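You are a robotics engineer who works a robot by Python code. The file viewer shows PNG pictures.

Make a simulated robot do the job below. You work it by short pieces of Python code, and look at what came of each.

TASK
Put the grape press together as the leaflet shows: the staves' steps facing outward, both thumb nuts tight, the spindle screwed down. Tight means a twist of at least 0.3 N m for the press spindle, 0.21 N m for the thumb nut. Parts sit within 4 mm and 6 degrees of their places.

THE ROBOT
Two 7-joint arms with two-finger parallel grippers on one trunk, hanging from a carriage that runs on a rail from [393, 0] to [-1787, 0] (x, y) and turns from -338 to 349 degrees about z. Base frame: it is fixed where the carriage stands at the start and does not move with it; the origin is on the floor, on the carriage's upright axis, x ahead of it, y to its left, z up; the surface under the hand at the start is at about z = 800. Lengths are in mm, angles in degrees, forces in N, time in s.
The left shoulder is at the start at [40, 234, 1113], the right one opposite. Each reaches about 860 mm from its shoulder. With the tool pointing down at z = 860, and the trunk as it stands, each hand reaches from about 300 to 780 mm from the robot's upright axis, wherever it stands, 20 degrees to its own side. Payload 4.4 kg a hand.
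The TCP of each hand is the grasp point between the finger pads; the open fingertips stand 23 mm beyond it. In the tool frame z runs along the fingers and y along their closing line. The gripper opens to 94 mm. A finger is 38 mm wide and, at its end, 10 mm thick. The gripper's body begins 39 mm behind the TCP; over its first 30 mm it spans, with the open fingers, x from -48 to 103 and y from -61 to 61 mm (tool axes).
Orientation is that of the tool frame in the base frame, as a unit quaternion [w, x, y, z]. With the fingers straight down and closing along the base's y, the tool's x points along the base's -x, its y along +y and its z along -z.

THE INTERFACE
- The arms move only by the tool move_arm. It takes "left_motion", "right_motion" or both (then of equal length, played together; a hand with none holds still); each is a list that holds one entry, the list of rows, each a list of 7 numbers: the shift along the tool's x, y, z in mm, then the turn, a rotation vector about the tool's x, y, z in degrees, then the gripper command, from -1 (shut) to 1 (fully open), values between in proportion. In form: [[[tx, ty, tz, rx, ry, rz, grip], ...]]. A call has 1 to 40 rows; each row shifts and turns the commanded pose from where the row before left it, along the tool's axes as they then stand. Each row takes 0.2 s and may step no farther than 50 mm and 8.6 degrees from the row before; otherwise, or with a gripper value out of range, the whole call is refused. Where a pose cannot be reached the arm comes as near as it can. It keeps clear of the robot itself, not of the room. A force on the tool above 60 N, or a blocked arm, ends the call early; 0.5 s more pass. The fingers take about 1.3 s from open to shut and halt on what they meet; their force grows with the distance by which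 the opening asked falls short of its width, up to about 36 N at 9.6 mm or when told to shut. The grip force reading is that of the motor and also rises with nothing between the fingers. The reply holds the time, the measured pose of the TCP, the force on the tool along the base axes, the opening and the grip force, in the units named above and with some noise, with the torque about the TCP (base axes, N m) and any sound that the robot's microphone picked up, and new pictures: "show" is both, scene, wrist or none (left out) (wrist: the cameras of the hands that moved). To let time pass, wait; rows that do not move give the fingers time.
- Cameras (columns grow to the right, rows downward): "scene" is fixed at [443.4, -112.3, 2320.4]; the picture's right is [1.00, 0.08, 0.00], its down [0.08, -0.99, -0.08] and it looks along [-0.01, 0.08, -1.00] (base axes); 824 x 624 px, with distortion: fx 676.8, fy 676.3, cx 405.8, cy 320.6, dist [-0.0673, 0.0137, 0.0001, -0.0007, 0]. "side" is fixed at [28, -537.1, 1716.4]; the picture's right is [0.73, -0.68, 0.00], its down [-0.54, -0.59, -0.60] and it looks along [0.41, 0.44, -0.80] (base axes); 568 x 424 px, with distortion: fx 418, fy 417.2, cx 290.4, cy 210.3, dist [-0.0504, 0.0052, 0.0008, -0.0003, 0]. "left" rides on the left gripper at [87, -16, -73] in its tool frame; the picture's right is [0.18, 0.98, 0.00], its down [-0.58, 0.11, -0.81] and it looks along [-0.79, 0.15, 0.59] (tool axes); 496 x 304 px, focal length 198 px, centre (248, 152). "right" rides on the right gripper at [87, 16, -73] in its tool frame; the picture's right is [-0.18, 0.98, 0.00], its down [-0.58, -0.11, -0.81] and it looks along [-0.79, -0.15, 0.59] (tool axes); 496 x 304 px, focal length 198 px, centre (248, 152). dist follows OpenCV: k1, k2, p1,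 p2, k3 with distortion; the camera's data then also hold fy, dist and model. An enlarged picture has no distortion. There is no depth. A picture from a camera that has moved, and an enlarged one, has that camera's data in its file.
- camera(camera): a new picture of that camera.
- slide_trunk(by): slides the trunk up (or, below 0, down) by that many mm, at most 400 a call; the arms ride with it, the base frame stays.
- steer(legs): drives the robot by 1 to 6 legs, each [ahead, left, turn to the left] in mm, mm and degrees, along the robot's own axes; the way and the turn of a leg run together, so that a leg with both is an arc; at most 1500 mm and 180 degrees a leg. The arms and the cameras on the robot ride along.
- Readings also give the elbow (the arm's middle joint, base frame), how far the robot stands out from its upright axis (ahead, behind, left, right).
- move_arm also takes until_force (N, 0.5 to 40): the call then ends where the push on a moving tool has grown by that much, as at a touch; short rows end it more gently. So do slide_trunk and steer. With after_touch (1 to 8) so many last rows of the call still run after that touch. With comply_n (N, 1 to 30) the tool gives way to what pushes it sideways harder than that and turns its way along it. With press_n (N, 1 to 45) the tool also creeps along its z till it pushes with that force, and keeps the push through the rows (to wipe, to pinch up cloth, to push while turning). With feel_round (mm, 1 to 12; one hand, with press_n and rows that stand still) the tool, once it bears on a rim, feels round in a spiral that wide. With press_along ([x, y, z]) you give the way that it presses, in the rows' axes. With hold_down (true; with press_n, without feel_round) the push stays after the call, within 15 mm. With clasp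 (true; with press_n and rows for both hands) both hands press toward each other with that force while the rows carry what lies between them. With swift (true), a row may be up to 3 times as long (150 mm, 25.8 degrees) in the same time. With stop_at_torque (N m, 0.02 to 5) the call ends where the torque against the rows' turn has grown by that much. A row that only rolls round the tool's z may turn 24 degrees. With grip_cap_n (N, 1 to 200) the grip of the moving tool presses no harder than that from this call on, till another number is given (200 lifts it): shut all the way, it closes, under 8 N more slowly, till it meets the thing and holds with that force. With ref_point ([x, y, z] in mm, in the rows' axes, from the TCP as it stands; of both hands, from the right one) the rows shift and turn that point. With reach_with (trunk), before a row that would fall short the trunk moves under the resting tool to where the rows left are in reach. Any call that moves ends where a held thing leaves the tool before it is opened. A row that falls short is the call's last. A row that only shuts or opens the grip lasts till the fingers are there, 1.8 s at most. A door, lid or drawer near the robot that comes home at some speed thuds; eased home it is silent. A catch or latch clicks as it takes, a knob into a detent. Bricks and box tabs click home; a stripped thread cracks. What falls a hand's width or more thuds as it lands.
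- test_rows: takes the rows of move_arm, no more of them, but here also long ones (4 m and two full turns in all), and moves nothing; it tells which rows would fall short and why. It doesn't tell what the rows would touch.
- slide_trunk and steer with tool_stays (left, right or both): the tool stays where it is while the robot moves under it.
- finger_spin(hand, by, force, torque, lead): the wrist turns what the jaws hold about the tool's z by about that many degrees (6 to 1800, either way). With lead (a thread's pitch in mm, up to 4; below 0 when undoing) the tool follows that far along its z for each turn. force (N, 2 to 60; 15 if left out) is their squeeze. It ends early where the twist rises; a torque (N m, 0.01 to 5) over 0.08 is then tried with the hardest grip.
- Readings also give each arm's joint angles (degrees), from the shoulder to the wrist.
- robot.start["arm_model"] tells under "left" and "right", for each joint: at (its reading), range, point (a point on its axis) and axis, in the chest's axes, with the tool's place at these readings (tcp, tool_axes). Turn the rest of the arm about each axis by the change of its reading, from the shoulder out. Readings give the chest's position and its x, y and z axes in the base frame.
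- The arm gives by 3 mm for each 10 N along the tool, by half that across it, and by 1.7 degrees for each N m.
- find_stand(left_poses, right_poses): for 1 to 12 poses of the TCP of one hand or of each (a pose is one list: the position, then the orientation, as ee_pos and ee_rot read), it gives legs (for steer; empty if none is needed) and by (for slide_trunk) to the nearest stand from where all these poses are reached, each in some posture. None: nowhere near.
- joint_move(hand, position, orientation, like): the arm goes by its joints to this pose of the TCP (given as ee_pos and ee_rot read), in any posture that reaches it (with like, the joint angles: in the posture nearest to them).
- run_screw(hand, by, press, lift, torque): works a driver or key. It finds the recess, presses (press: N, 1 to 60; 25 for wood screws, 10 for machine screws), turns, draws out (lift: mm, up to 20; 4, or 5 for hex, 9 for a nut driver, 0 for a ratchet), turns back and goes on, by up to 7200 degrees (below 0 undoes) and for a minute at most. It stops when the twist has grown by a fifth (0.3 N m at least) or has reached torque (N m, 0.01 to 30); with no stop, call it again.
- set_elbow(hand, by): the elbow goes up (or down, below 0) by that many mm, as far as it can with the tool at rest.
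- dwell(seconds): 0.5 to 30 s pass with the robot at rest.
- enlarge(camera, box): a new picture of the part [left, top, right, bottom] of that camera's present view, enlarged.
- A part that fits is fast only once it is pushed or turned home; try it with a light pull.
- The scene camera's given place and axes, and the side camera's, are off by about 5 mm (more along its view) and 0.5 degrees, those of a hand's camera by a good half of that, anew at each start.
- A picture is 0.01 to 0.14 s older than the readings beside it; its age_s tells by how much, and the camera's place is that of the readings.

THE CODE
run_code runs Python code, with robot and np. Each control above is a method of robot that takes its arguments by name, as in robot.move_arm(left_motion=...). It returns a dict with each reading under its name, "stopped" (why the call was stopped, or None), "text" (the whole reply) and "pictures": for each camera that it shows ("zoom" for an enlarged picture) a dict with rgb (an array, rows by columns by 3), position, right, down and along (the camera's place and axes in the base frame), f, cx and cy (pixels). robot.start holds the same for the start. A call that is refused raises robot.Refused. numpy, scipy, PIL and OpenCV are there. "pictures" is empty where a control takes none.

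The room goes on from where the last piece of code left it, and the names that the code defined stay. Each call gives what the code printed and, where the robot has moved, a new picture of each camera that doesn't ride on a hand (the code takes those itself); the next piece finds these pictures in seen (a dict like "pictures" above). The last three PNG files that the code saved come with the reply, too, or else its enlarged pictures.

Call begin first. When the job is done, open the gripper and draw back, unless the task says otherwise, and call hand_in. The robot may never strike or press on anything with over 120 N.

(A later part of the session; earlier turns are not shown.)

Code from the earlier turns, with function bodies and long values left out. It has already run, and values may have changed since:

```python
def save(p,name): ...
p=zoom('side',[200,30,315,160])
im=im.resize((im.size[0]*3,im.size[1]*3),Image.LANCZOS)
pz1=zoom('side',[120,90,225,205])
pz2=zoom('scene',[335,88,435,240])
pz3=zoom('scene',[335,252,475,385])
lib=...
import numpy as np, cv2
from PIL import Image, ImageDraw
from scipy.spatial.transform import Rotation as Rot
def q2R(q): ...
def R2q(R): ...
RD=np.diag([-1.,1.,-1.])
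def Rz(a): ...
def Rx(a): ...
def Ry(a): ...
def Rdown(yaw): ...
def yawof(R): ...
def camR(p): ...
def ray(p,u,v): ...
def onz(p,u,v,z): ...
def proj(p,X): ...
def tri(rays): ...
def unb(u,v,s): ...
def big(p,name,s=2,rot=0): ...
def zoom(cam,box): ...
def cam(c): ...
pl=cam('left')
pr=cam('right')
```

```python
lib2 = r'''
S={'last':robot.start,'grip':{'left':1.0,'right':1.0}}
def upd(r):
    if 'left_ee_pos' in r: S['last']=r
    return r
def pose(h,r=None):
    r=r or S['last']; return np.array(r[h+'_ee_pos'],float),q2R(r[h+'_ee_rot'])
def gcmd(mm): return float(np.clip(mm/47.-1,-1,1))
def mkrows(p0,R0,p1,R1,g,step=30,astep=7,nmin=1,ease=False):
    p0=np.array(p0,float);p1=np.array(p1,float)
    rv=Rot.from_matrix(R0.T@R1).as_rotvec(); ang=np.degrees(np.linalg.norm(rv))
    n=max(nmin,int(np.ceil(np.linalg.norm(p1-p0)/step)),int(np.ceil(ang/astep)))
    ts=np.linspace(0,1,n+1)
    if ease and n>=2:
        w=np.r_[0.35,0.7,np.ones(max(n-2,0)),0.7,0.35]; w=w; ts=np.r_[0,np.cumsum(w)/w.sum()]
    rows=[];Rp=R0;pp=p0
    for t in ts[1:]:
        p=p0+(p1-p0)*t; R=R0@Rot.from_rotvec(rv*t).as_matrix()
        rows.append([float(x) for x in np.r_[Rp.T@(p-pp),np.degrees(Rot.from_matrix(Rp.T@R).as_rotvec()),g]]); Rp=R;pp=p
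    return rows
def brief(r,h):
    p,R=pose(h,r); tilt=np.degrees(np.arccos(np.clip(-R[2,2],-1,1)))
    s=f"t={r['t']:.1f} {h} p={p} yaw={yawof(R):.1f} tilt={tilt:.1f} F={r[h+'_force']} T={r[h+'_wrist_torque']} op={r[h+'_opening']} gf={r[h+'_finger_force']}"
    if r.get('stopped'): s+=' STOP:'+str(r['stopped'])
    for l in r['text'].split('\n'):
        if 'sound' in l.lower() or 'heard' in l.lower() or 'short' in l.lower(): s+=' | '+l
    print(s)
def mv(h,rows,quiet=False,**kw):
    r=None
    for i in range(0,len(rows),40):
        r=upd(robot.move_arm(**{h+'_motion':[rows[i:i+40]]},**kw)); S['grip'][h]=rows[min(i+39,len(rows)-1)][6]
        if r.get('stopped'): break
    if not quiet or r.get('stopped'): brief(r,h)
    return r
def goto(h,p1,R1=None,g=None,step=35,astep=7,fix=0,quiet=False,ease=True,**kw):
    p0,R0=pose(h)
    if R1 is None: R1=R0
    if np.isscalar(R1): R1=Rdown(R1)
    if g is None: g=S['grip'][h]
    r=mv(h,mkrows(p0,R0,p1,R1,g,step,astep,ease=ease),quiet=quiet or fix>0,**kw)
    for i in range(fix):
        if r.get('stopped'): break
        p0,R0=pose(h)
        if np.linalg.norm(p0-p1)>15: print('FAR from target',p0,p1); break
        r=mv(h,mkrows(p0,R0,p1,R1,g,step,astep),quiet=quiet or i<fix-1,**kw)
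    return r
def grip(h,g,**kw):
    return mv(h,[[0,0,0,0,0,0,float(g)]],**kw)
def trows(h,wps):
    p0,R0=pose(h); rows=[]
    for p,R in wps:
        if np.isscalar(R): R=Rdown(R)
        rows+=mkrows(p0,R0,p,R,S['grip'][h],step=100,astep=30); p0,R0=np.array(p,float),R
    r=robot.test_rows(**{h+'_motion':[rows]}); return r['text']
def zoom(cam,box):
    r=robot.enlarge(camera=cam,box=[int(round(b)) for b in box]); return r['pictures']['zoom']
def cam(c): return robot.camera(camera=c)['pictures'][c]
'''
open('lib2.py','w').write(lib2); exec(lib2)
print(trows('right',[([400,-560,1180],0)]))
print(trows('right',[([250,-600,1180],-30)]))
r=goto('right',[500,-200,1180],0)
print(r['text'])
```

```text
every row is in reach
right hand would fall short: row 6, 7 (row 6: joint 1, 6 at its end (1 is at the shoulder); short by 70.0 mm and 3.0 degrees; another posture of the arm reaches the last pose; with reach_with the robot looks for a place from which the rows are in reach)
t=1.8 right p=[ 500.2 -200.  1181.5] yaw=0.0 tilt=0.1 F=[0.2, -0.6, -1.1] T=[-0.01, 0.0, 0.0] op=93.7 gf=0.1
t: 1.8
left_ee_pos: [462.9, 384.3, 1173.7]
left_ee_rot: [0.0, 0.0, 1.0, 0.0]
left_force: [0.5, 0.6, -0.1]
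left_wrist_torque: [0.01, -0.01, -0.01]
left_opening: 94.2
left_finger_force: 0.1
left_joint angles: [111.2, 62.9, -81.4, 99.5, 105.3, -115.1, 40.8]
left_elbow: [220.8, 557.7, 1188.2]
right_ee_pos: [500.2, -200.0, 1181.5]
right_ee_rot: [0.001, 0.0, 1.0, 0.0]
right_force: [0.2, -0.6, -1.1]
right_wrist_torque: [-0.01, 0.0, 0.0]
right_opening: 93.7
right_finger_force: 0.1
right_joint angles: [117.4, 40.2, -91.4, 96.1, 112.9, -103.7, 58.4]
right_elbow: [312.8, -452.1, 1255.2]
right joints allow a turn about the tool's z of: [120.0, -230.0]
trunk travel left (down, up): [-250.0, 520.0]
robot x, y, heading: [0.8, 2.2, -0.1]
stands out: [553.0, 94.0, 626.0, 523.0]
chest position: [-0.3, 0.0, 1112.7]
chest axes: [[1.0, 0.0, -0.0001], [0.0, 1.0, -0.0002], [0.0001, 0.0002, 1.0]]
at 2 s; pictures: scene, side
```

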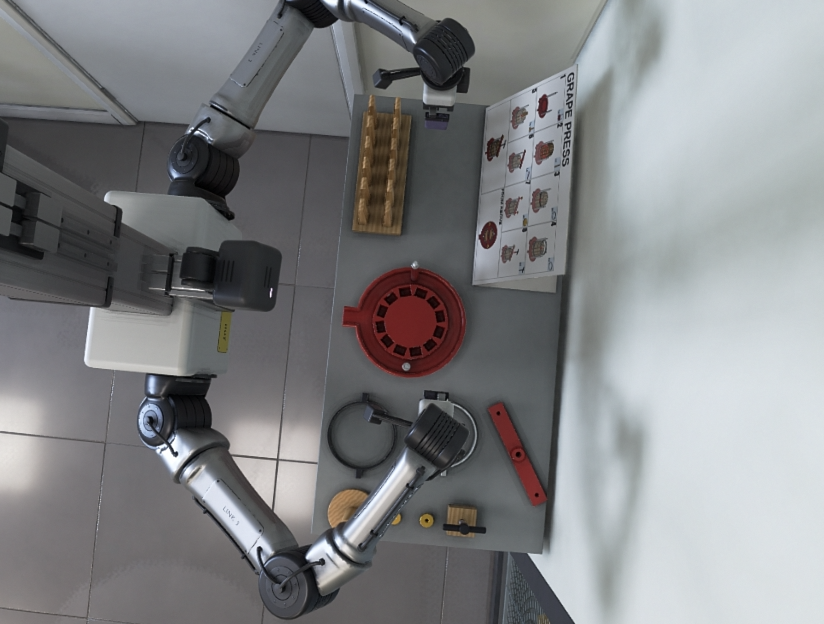

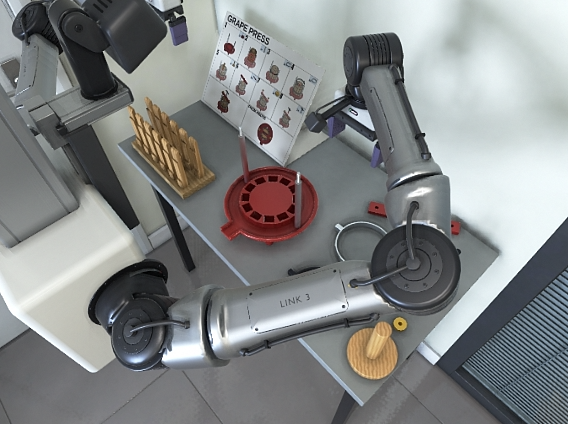

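```python
pB_sc=zoom('scene',[342,256,476,380]); big(pB_sc,'a.png',2)
pB_sd=zoom('side',[205,120,335,250]); big(pB_sd,'b.png',3)
p=zoom('side',[225,160,315,230]); big(p,'c.png',3); pB_sd2=p
```

```text
at 2 s; pictures: a.png, b.png, c.png
```

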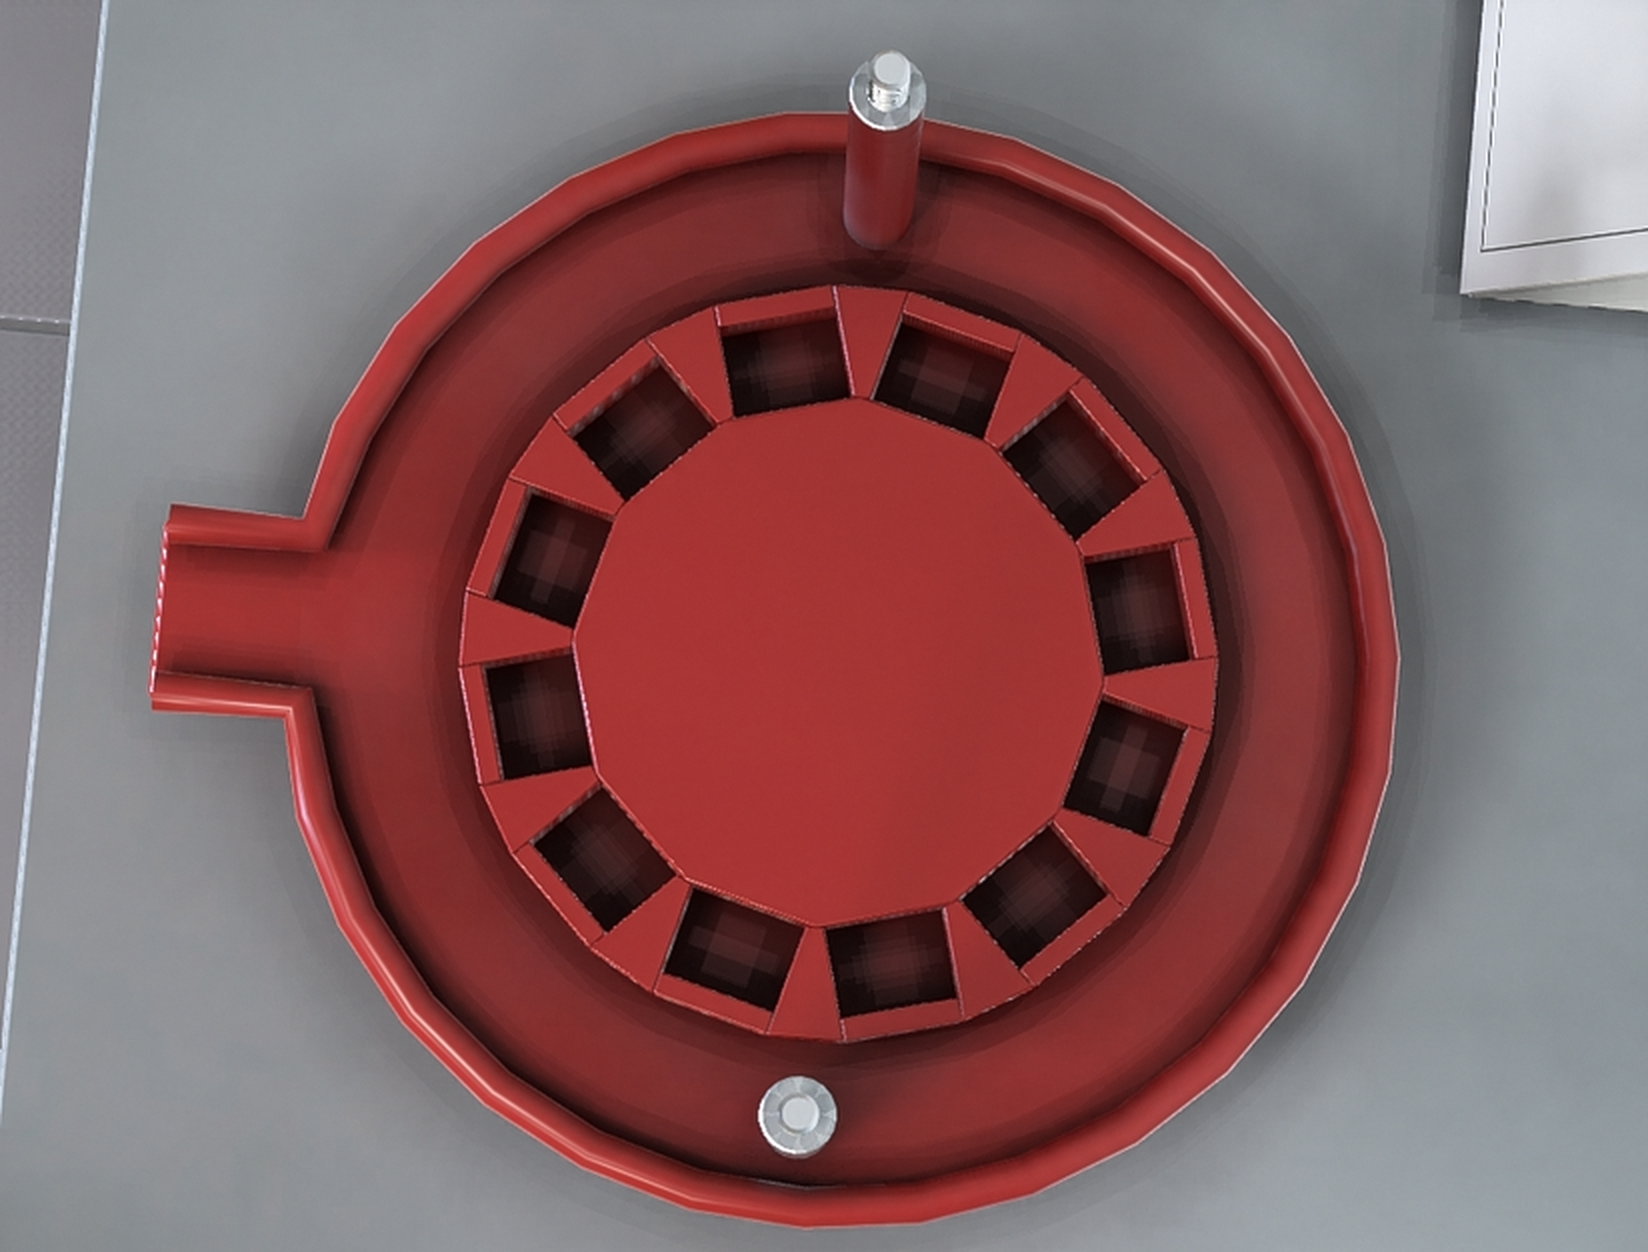

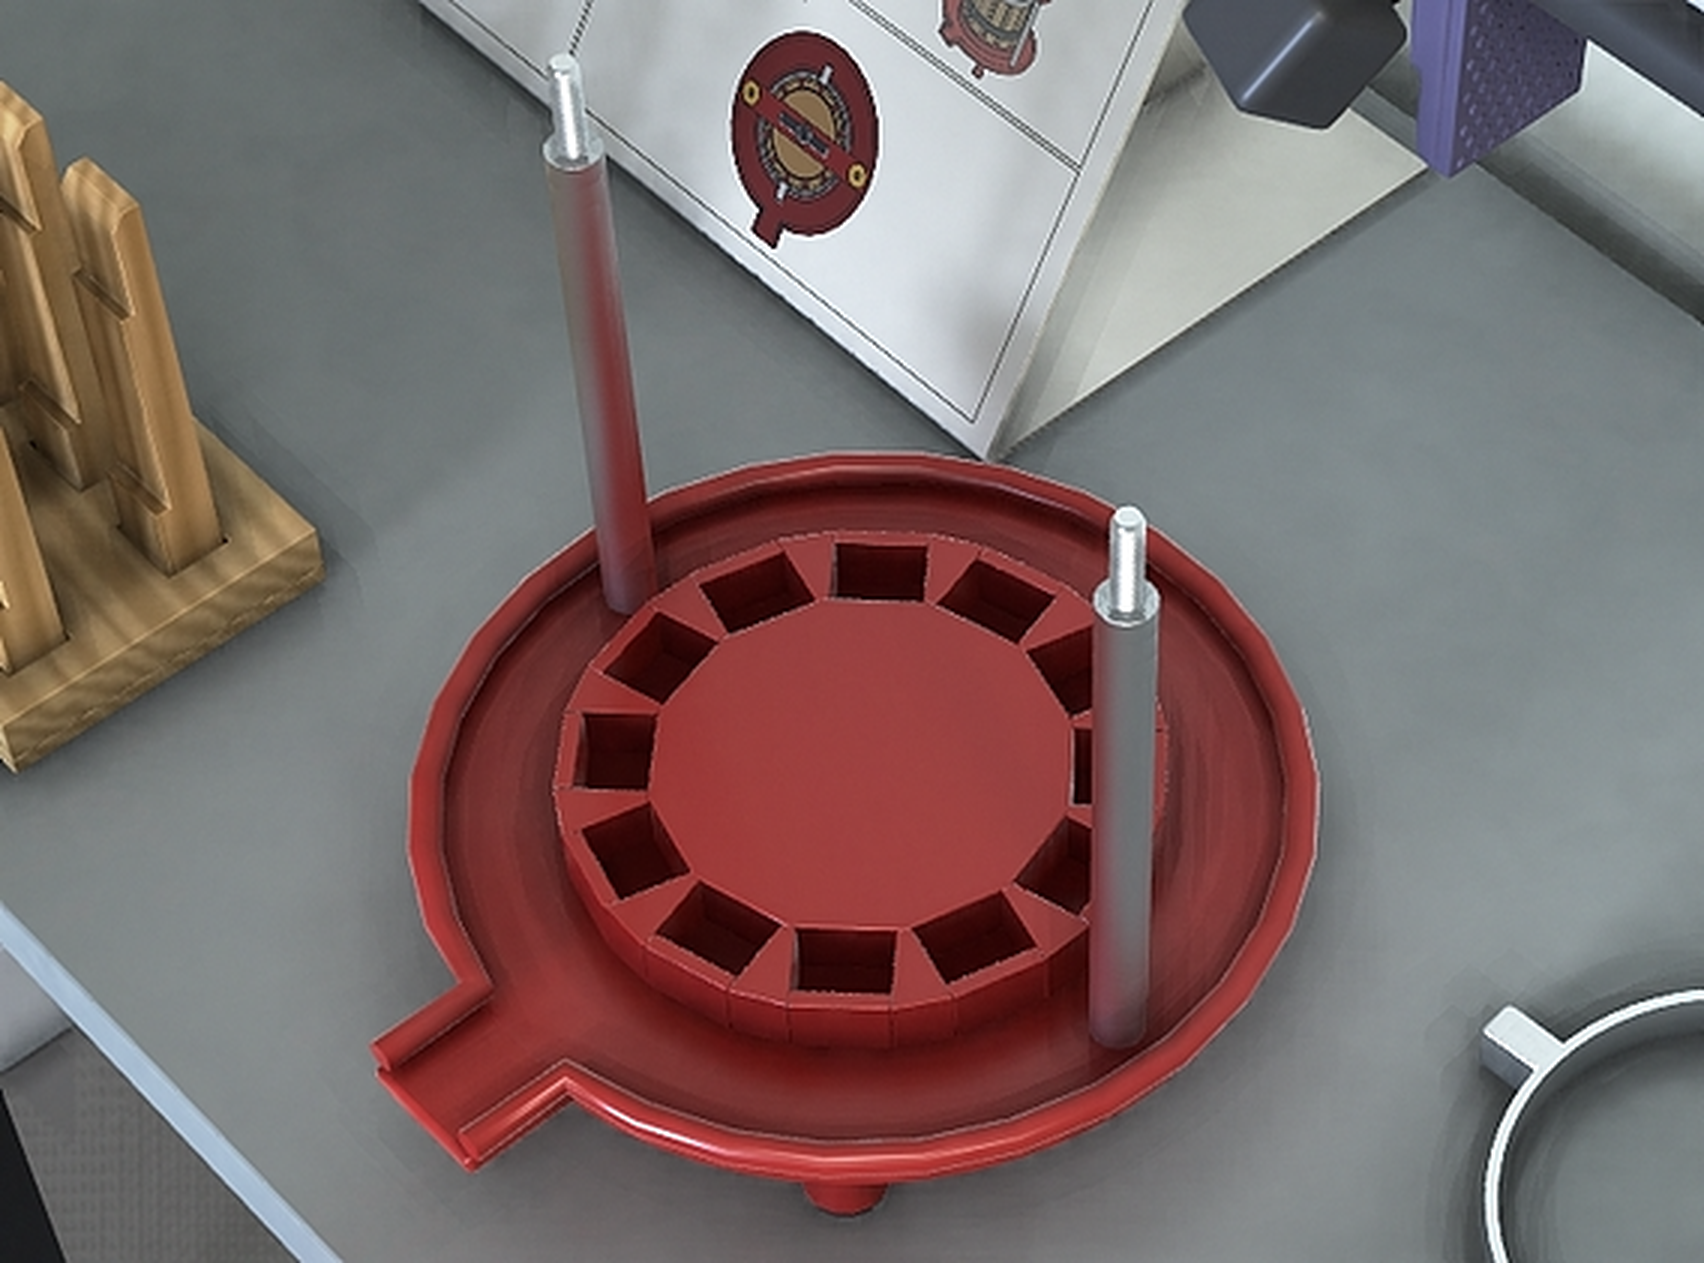

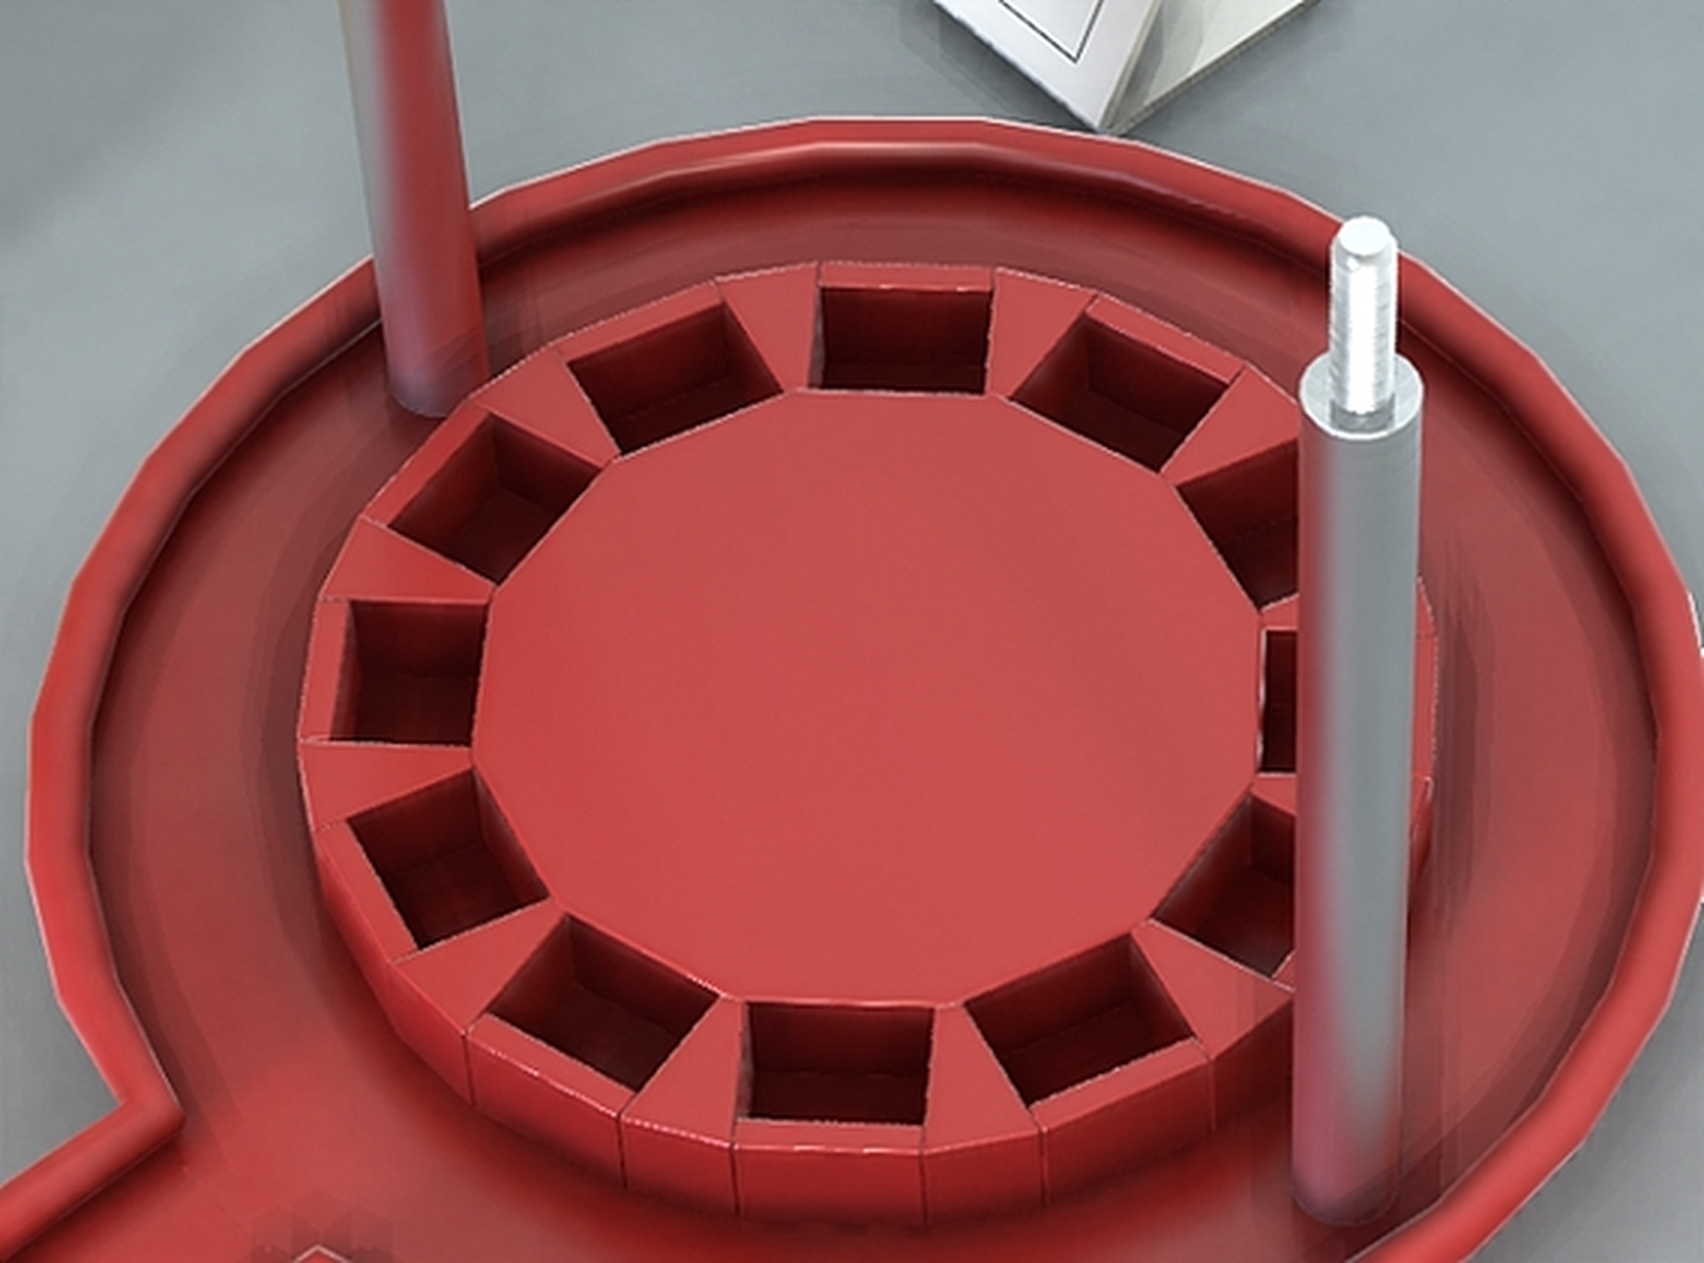

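```python
def T2(a,b,pa=pB_sc,sa=2,pb=pB_sd,sb=3):
    X,e=tri([ray(pa,*unb(*a,sa)),ray(pb,*unb(*b,sb))]); return X,round(e[0],1)
print('postL top',T2((891,69),(562,63)),'shoulder',T2((887,92),(574,149)))
print('postR top',T2((798,1112),(1128,517)),'shoulder',T2((797,1115),(1127,601)))
# pockets at 225deg (outer corners) 
for a,b in [((533,845),(750,1119)),((616,931),(922,1123)),((603,792),(749,1003)),((675,876),(932,1007)),((1075,391),(822,287)),((1150,478),(992,291)),((570,434),(334,739)),((662,364),(350,601))]:
    print(T2(a,b,pb=pB_sd2))
r=upd(robot.slide_trunk(by=150)); brief(r,'left'); brief(r,'right')
```

```text
postL top (array([ 445.92,   93.64, 1052.38]), 1.9) shoulder (array([ 445.78,   93.49, 1024.6 ]), 2.2)
postR top (array([ 446.14, -103.72, 1049.34]), 3.6) shoulder (array([ 446.02, -104.08, 1021.37]), 3.6)
(array([384.9 , -49.92, 870.04]), 3.0)
(array([403.37, -66.05, 868.13]), 2.1)
(array([397.86, -36.65, 871.78]), 1.7)
(array([415.36, -53.86, 871.95]), 2.7)
(array([491.31,  56.74, 873.04]), 2.4)
(array([509.08,  39.14, 873.17]), 2.8)
(array([384.34,  38.93, 872.32]), 1.8)
(array([402.04,  55.93, 873.5 ]), 1.0)
t=4.2 left p=[ 461.8  386.6 1321.6] yaw=0.0 tilt=0.0 F=[-0.4, 0.0, 1.2] T=[-0.02, -0.01, 0.03] op=94.2 gf=0.0
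t=4.2 right p=[ 500.9 -200.1 1328.7] yaw=0.0 tilt=0.0 F=[1.0, 0.2, -0.7] T=[-0.02, -0.01, -0.01] op=93.7 gf=0.1
at 4 s; pictures: scene, side
```

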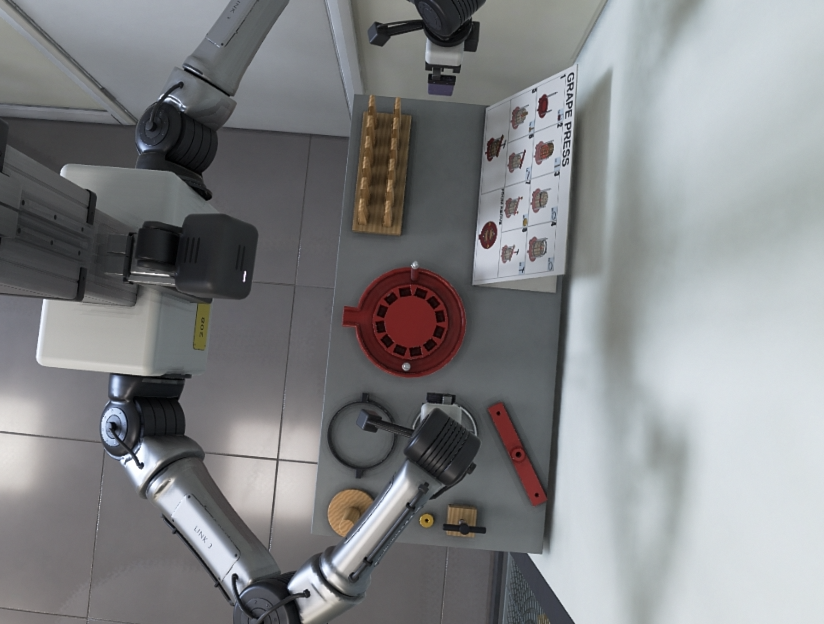

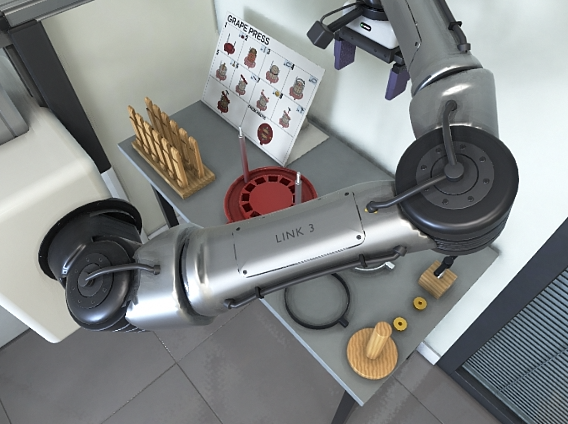

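```python
print(trows('left',[([420,250,1200],0),([350,0,1110],0),([380,70,1110],-45),([446,100,1110],-90),([520,70,1110],-135),([546,0,1110],-180)]))
r=goto('left',[420,250,1200],0)
r=goto('left',[350,0,1110],0)
print(r['text'])
p=zoom('left',[168,0,328,120]); big(p,'a.png',3)
print({k:v.tolist() if hasattr(v,'tolist') else v for k,v in p.items() if k!='rgb'})
p=cam('left'); big(p,'b.png',2.5)
print({k:v.tolist() if hasattr(v,'tolist') else v for k,v in p.items() if k!='rgb'})
```

```text
every row is in reach
t=6.2 left p=[ 422.   249.3 1200.9] yaw=0.0 tilt=0.0 F=[-0.1, 0.5, -0.2] T=[-0.02, -0.03, 0.03] op=94.2 gf=0.1
t=8.6 left p=[ 349.9   -0.7 1108.8] yaw=0.1 tilt=0.1 F=[-0.2, 0.2, -0.8] T=[0.0, 0.02, 0.0] op=94.2 gf=0.0
t: 8.6
left_ee_pos: [349.9, -0.7, 1108.8]
left_ee_rot: [0.0, -0.001, 1.0, 0.001]
left_force: [-0.2, 0.2, -0.8]
left_wrist_torque: [0.0, 0.02, 0.0]
left_opening: 94.2
left_finger_force: 0.0
left_joint angles: [96.5, 18.1, -94.3, 123.5, 94.0, -84.8, 105.1]
left_elbow: [401.1, 318.8, 1298.8]
right_ee_pos: [501.7, -199.9, 1331.8]
right_ee_rot: [0.0, 0.0, 1.0, -0.001]
right_force: [-0.5, -0.9, 0.2]
right_wrist_torque: [0.01, -0.02, -0.04]
right_opening: 93.7
right_finger_force: 0.0
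right_joint angles: [118.4, 40.0, -92.2, 95.7, 113.5, -103.5, 58.1]
right_elbow: [311.4, -451.8, 1402.8]
left joints allow a turn about the tool's z of: [270.0, -70.0]
trunk travel left (down, up): [-400.0, 370.0]
robot x, y, heading: [0.8, 2.2, -0.1]
stands out: [554.0, 94.0, 385.0, 522.0]
chest position: [1.1, 0.2, 1260.1]
chest axes: [[1.0, 0.0, 0.0], [0.0, 1.0, -0.0002], [0.0, 0.0002, 1.0]]
{'position': [261.4, -15.9, 1182.6], 'right': [-0.1845, 0.9829, 0.0022], 'down': [0.5821, 0.1075, 0.806], 'along': [0.7919, 0.15, -0.592], 'f': 502.2, 'cx': 248.0, 'cy': 385.1, 'age_s': 0.027}
{'position': [261.4, -15.9, 1182.6], 'right': [-0.1845, 0.9829, 0.0022], 'down': [0.5821, 0.1075, 0.806], 'along': [0.7919, 0.15, -0.592], 'f': 198.2, 'cx': 248.0, 'cy': 152.0, 'age_s': 0.027}
at 9 s; pictures: scene, side, a.png, b.png
```

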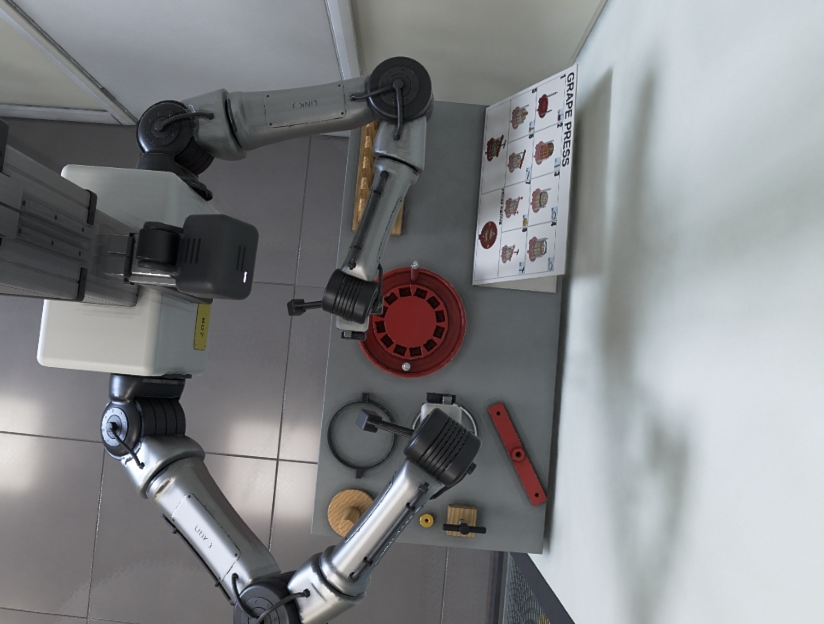

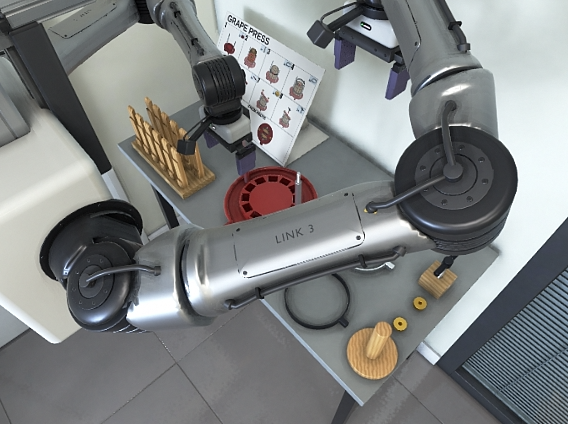

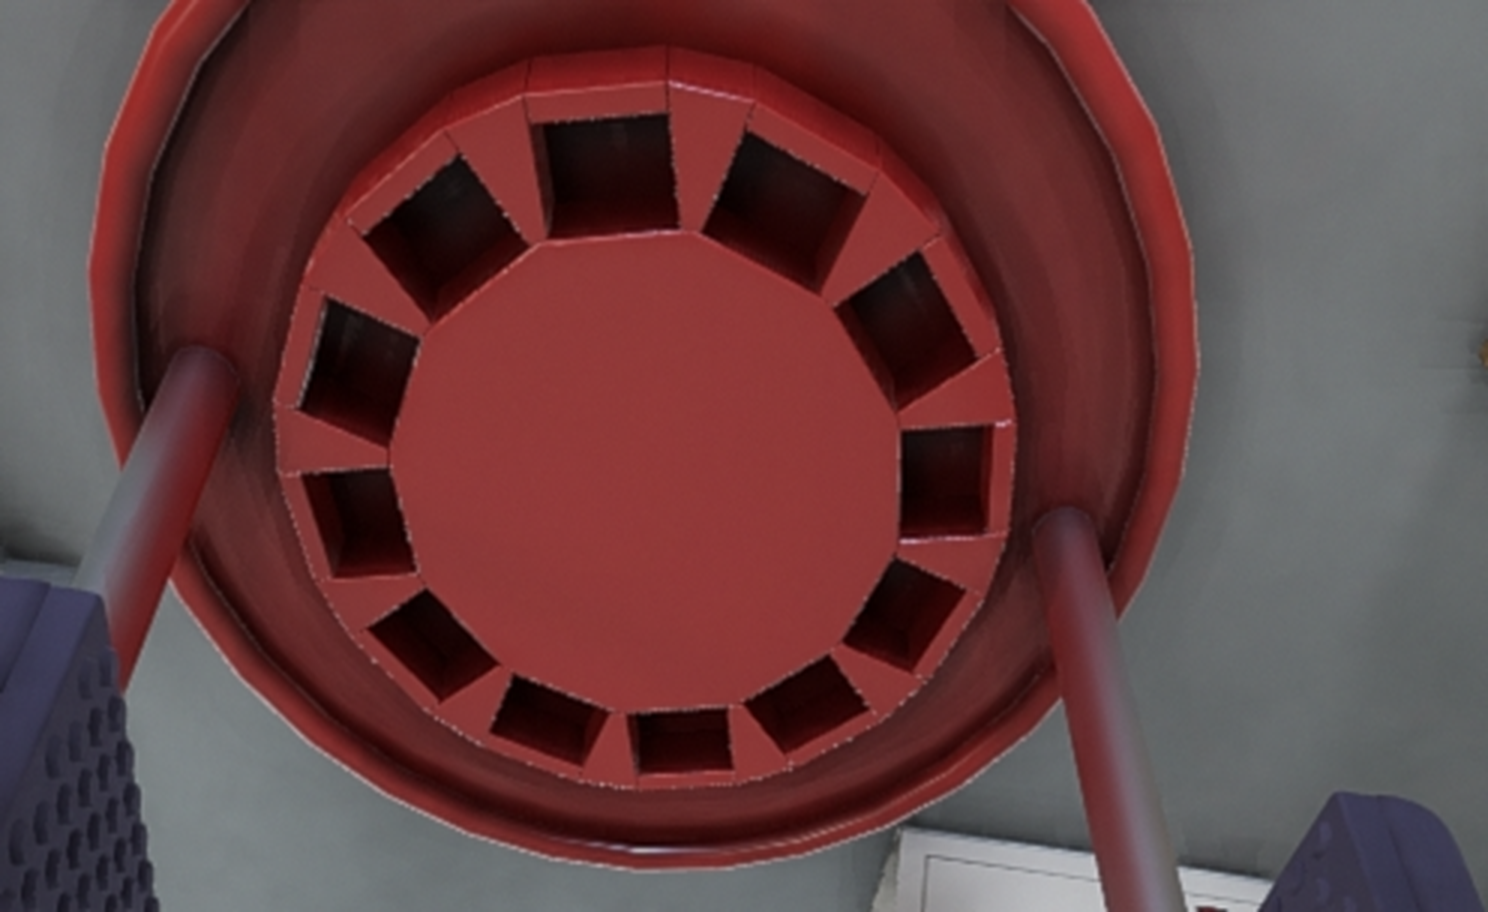

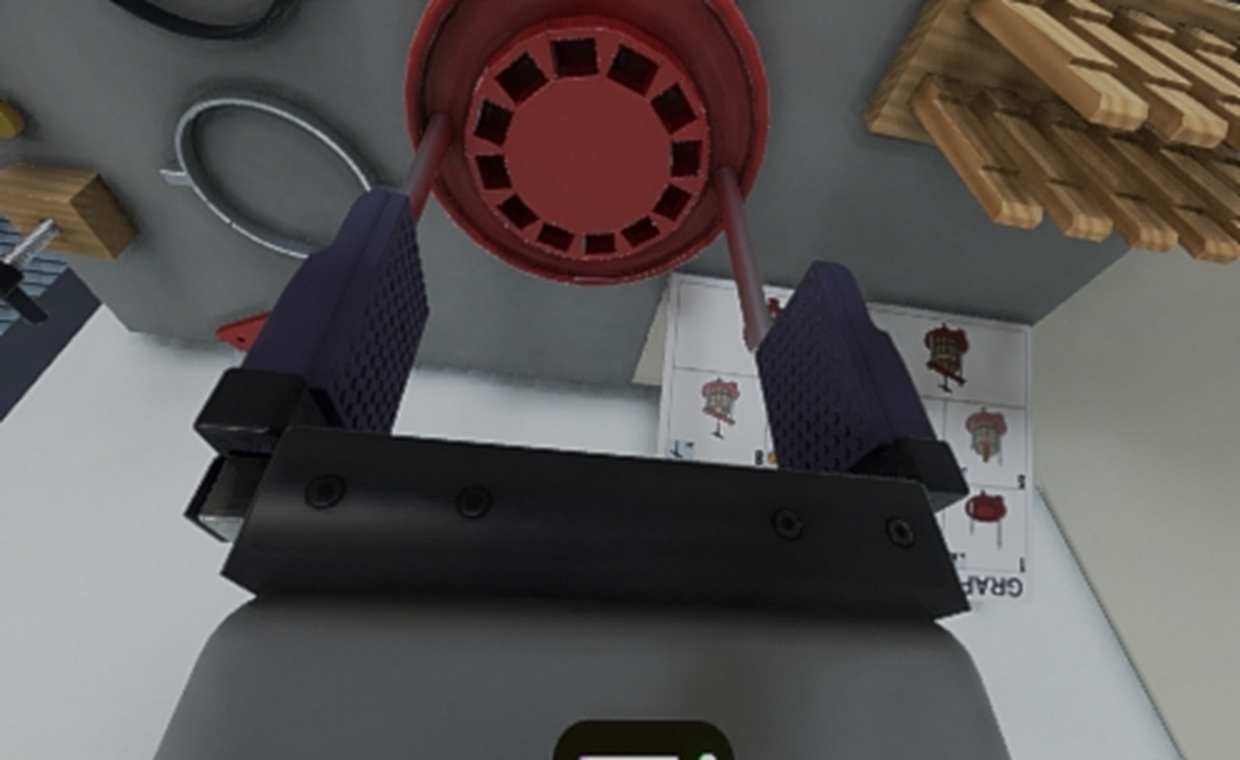

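```python
print(trows('right',[([380,-400,1150],0),([250,-520,1000],-20)]))
r=goto('right',[400,-380,1150],0); print(r['right_elbow'],r['right_joint angles'])
r=goto('right',[230,-540,1050],-30); print(r['right_elbow'],r['right_joint angles'])
def zat(h,X,w=160,hh=None):
    p=cam(h); u,v=proj(p,X)[0]; H,W=p['rgb'].shape[:2]
    hh=hh or w*H/W
    l=np.clip(u-w/2,0,W-w); t=np.clip(v-hh/2,0,H-hh)
    z=zoom(h,[l,t,l+w,t+hh]); z['cam']=h; z['tool']=pose(h) if h in('left','right') else None
    return z
C0=np.array([446,-5,862.])
VB=[]
VB.append(zat('left',C0,150))
for yaw,d,z in [(45,100,1100),(-45,100,1100),(-90,130,1100),(-135,100,1100),(-180,90,1100),(-225,110,1150)]:
    P=C0+Rz(yaw)@np.array([-d,0,0]); P[2]=z
    r=goto('left',P,yaw)
    upd(robot.dwell(seconds=0.5))
    VB.append(zat('left',C0,150))
def sheet(ps,name,cols=2,s=1.5):
    ims=[Image.fromarray(p['rgb']) if isinstance(p,dict) else p for p in ps]
    w=int(max(i.size[0] for i in ims)*s); h=int(max(i.size[1] for i in ims)*s)
    rows=(len(ims)+cols-1)//cols; out=Image.new('RGB',(w*cols,h*rows))
    for k,i in enumerate(ims): out.paste(i.resize((int(i.size[0]*s),int(i.size[1]*s)),Image.LANCZOS),((k%cols)*w,(k//cols)*h))
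    out.save(name)
sheet(VB,'a.png',3,1.1)
```

```text
every row is in reach
t=11.0 right p=[ 398.8 -380.2 1147.9] yaw=0.1 tilt=0.0 F=[-0.4, 0.6, 0.2] T=[-0.01, -0.02, 0.0] op=93.7 gf=0.1
[149.5, -592.9, 1287.0] [104.7, 77.1, -98.1, 123.2, 96.1, -93.4, 46.0]
t=13.5 right p=[ 229.3 -539.9 1049.3] yaw=-29.8 tilt=0.2 F=[-0.2, 0.5, 0.3] T=[0.02, 0.0, -0.02] op=93.7 gf=0.0
[-90.9, -584.1, 1230.7] [99.7, 116.1, -105.6, 128.6, 82.3, -87.2, 43.1]
t=15.7 left p=[ 374.   -75.3 1100.8] yaw=45.0 tilt=0.3 F=[-0.7, -0.3, 0.7] T=[-0.03, -0.01, 0.0] op=94.2 gf=0.1
t=19.5 left p=[ 375.4   66.2 1099.5] yaw=-45.0 tilt=0.2 F=[-0.5, 0.3, -0.1] T=[0.03, 0.05, 0.03] op=94.2 gf=0.1
t=22.3 left p=[ 446.4  124.9 1101.1] yaw=-89.8 tilt=0.1 F=[0.3, -0.6, -0.5] T=[0.02, -0.01, 0.0] op=94.2 gf=0.1
t=24.9 left p=[ 516.1   64.4 1099.2] yaw=-135.1 tilt=0.3 F=[-0.5, 0.6, 0.4] T=[0.03, -0.02, 0.0] op=94.2 gf=0.1
t=27.6 left p=[ 537.    -5.3 1100.8] yaw=179.9 tilt=0.3 F=[-0.3, -0.5, -0.6] T=[-0.03, 0.02, -0.04] op=94.2 gf=0.0
t=30.2 left p=[ 522.2  -81.8 1148.4] yaw=135.0 tilt=0.3 F=[-0.3, 0.3, -0.3] T=[0.02, 0.0, -0.02] op=94.2 gf=0.1
at 31 s; pictures: scene, side, a.png
```

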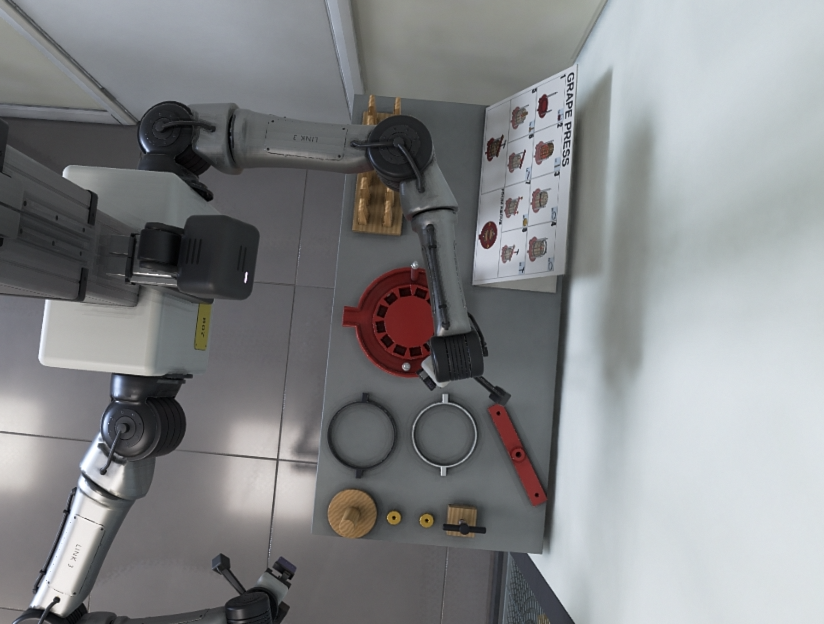

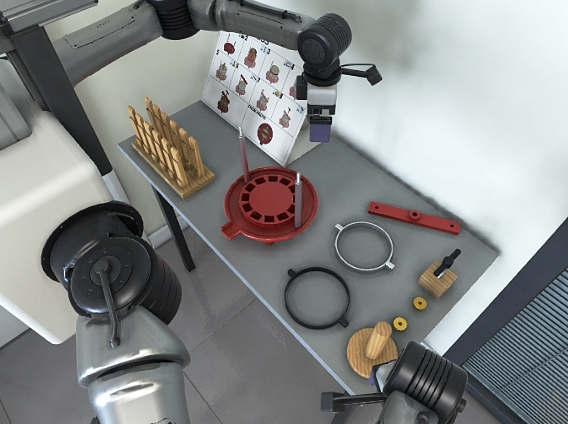

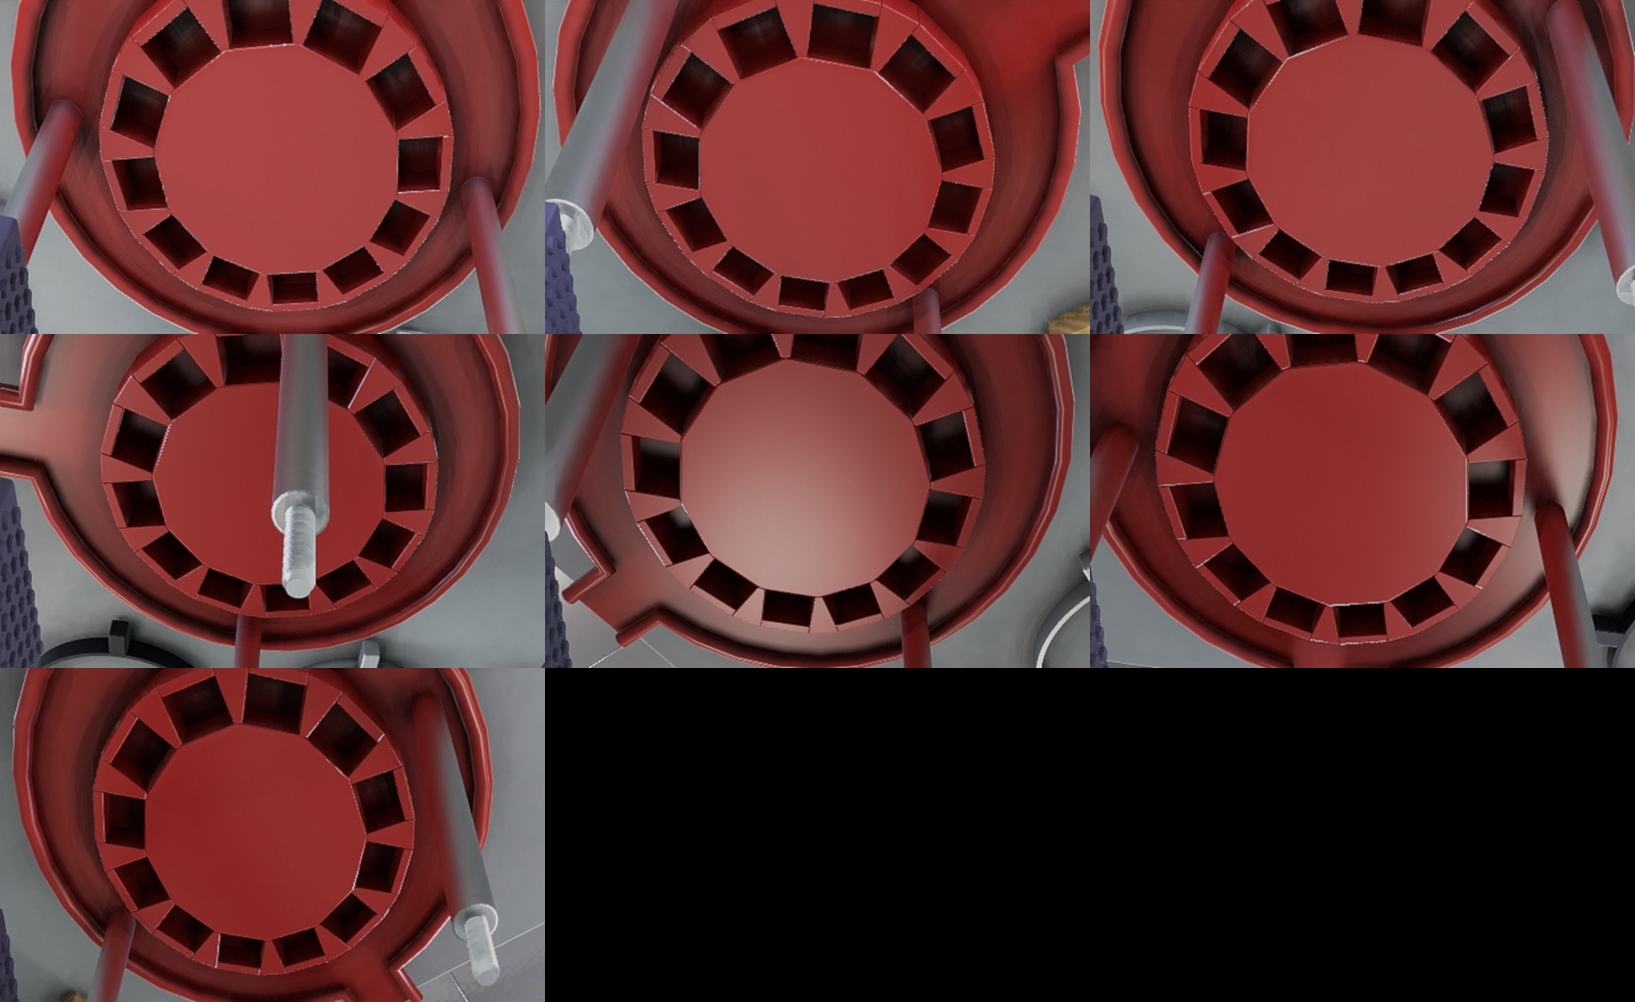

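```python
lib3 = r'''
from scipy import ndimage as ndi
from scipy.optimize import least_squares
CAL={k:np.zeros(6) for k in ['left','right','scene','side']}
def corr(p,c=None):
    """picture with corrected pose. c = (dt in cam axes mm, rotvec in cam axes deg)"""
    if c is None: c=CAL[p['cam']]
    R=camR(p); q=dict(p); q['position']=np.array(p['position'])+R.T@c[:3]
    R2=Rot.from_rotvec(np.radians(c[3:])).as_matrix().T@R
    q['right'],q['down'],q['along']=R2; return q
def pockets(b):
    cx,cy,cz,yaw,ri,ro,hw=b; out=[]
    for k in range(12):
        a=np.radians(15+30*k+yaw); e=np.array([np.cos(a),np.sin(a),0]); t=np.array([-np.sin(a),np.cos(a),0]); c=np.array([cx,cy,cz])
        out.append([c+ri*e-hw*t,c+ro*e-hw*t,c+ro*e+hw*t,c+ri*e+hw*t])
    return np.array(out)
def samp(img,pts): return ndi.map_coordinates(img,[pts[...,1],pts[...,0]],order=1,mode='nearest')
def edge1(img,a,b,n,rng,sign=1,m=0.15,ns=14):
    ts=np.linspace(m,1-m,ns); P=a+(b-a)*ts[:,None]; ds=np.arange(-rng-1,rng+1.01,0.25)
    H,W=img.shape
    if P.min()<2 or P[:,0].max()>W-3 or P[:,1].max()>H-3: return None
    prof=samp(img,P[:,None,:]+ds[None,:,None]*n).mean(0)
    g=np.gradient(ndi.gaussian_filter1d(prof,2),0.25); g=np.abs(g) if sign==0 else g*sign
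    i=np.argmax(g[4:-4])+4
    if i<=4 or i>=len(g)-5: return None
    d=ds[i]+0.25*0.5*(g[i-1]-g[i+1])/(g[i-1]-2*g[i]+g[i+1]-1e-9)
    return P.mean(0)+d*n,g[i]
def redimg(p):
    a=p['rgb'].astype(float); return np.minimum(a[...,0],255)-0.6*a[...,2]
def pocket_obs(p,b,rng,shift=(0,0),ks=range(12)):
    q=corr(p); U=proj(q,pockets(b).reshape(-1,3)).reshape(12,4,2)+np.array(shift); img=redimg(p); obs=[]
    for k in ks:
        c=U[k].mean(0)
        for j in range(4):
            a,bb=U[k,j],U[k,(j+1)%4]; n=np.array([bb[1]-a[1],a[0]-bb[0]]); n/=np.linalg.norm(n)
            if n@((a+bb)/2-c)<0: n=-n
            e=edge1(img,a,bb,n,rng)
            if e is not None and e[1]>8: obs.append((k,j,e[0],n))
    return obs
def pocket_shift(p,b,rng=25):
    q=corr(p); U=proj(q,pockets(b).reshape(-1,3)).reshape(12,4,2); img=redimg(p).astype(np.float32)
    M=np.zeros(img.shape,np.float32)
    for k in range(12):
        c=U[k].mean(0); cv2.fillPoly(M,[np.int32((c+(U[k]-c)*1.35)*16)],1.0,shift=4)
    for k in range(12): cv2.fillPoly(M,[np.int32(U[k]*16)],-0.82,shift=4)
    I=np.pad(img-img[M!=0].mean(),rng)
    sc=cv2.matchTemplate(I,M,cv2.TM_CCORR); j,i=np.unravel_index(sc.argmax(),sc.shape); return (i-rng,j-rng)
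def pocket_res(q,b,obs):
    U=proj(q,pockets(b).reshape(-1,3)).reshape(12,4,2); out=[]
    for k,j,pt,n0 in obs:
        a,bb=U[k,j],U[k,(j+1)%4]; n=np.array([bb[1]-a[1],a[0]-bb[0]]); n/=np.linalg.norm(n)
        if n@n0<0: n=-n
        out.append(n@(pt-a))
    return np.array(out)
def draw(p,polys=(),pts=(),s=3,raw=False,col=(0,255,0)):
    q=p if raw else corr(p); im=Image.fromarray(p['rgb']); im=im.resize((int(im.size[0]*s),int(im.size[1]*s)),Image.LANCZOS); d=ImageDraw.Draw(im)
    for P in polys:
        U=(proj(q,P)+0.5)*s-0.5; d.line([tuple(u) for u in U]+[tuple(U[0])],fill=col,width=1)
    for X in pts:
        u,v=(proj(q,X)[0]+0.5)*s-0.5; d.line([(u-7,v),(u+7,v)],fill=(0,255,255)); d.line([(u,v-7),(u,v+7)],fill=(0,255,255))
    return im
def sheet(ps,name,cols=2,s=1.5):
    ims=[Image.fromarray(p['rgb']) if isinstance(p,dict) else p for p in ps]
    w=int(max(i.size[0] for i in ims)*s); h=int(max(i.size[1] for i in ims)*s)
    rows=(len(ims)+cols-1)//cols; out=Image.new('RGB',(w*cols,h*rows))
    for k,i in enumerate(ims): out.paste(i.resize((int(i.size[0]*s),int(i.size[1]*s)),Image.LANCZOS),((k%cols)*w,(k//cols)*h))
    out.save(name)
def zat(h,X,w=160,hh=None):
    p=cam(h); p['cam']=h; u,v=proj(corr(p),X)[0]; H,W=p['rgb'].shape[:2]
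    hh=hh or w*H/W
    l=np.clip(u-w/2,0,W-w); t=np.clip(v-hh/2,0,H-hh)
    z=zoom(h,[l,t,l+w,t+hh]); z['cam']=h; z['tool']=pose(h) if h in('left','right') else None
    return z
'''
open('lib3.py','w').write(lib3); exec(lib3)
B=np.array([446,-5,862,0,55.5,75.5,12.6])
OB=[]
for p in VB:
    sh=pocket_shift(p,B); o=pocket_obs(p,B,5,sh); OB.append(o); print(sh,len(o))
def f(x):
    b=x[:7]; c=x[7:13]
    return np.concatenate([pocket_res(corr(p,c),b,o) for p,o in zip(VB,OB)]+[c[:3]/3*0.5,c[3:]/0.3*0.5])
for it in range(3):
    sol=least_squares(f,np.r_[B,CAL['left']],loss='soft_l1',f_scale=0.5); B=sol.x[:7]; CAL['left']=sol.x[7:13]
    print(B,CAL['left'],np.median(np.abs(sol.fun)))
    OB=[pocket_obs(p,B,3) for p in VB]
for p,o in zip(VB,OB):
    s=least_squares(lambda x:pocket_res(corr(p),np.r_[x[:2],B[2],x[2],B[4:]],o),[B[0],B[1],B[3]],loss='soft_l1',f_scale=0.3); print(s.x,len(o),np.median(np.abs(s.fun)))
sheet([draw(p,pockets(B),s=1.6) for p in VB[:6]],'a.png',2,1)
```

```text
(np.int64(6), np.int64(6)) 43
(np.int64(0), np.int64(14)) 46
(np.int64(5), np.int64(0)) 43
(np.int64(-2), np.int64(-6)) 46
(np.int64(-12), np.int64(-7)) 42
(np.int64(-19), np.int64(0)) 41
(np.int64(-17), np.int64(9)) 48
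[447.14   1.66 867.01  -0.92  56.04  76.15  13.05] [ 3.75  2.93 -2.84  0.13 -0.35  0.6 ] 0.36958920917620164
[447.13   1.66 867.56  -0.96  56.01  76.13  13.05] [ 4.04  3.31 -2.96  0.13 -0.41  0.61] 0.36024411311764726
[447.13   1.66 867.56  -0.96  56.01  76.13  13.05] [ 4.04  3.31 -2.95  0.13 -0.41  0.61] 0.36094116153701433
[445.98   1.31  -0.85] 46 0.357140902263079
[447.14   1.7   -0.94] 48 0.16108620362174902
[447.49   1.13  -0.99] 43 0.19165128813696816
[447.31   1.62  -1.04] 45 0.19069266399815116
[447.45   2.05  -0.97] 43 0.17295509255996455
[447.06   1.52  -0.97] 41 0.21831281113387588
[447.05   1.92  -0.97] 48 0.114601542820348
at 31 s; pictures: a.png
```

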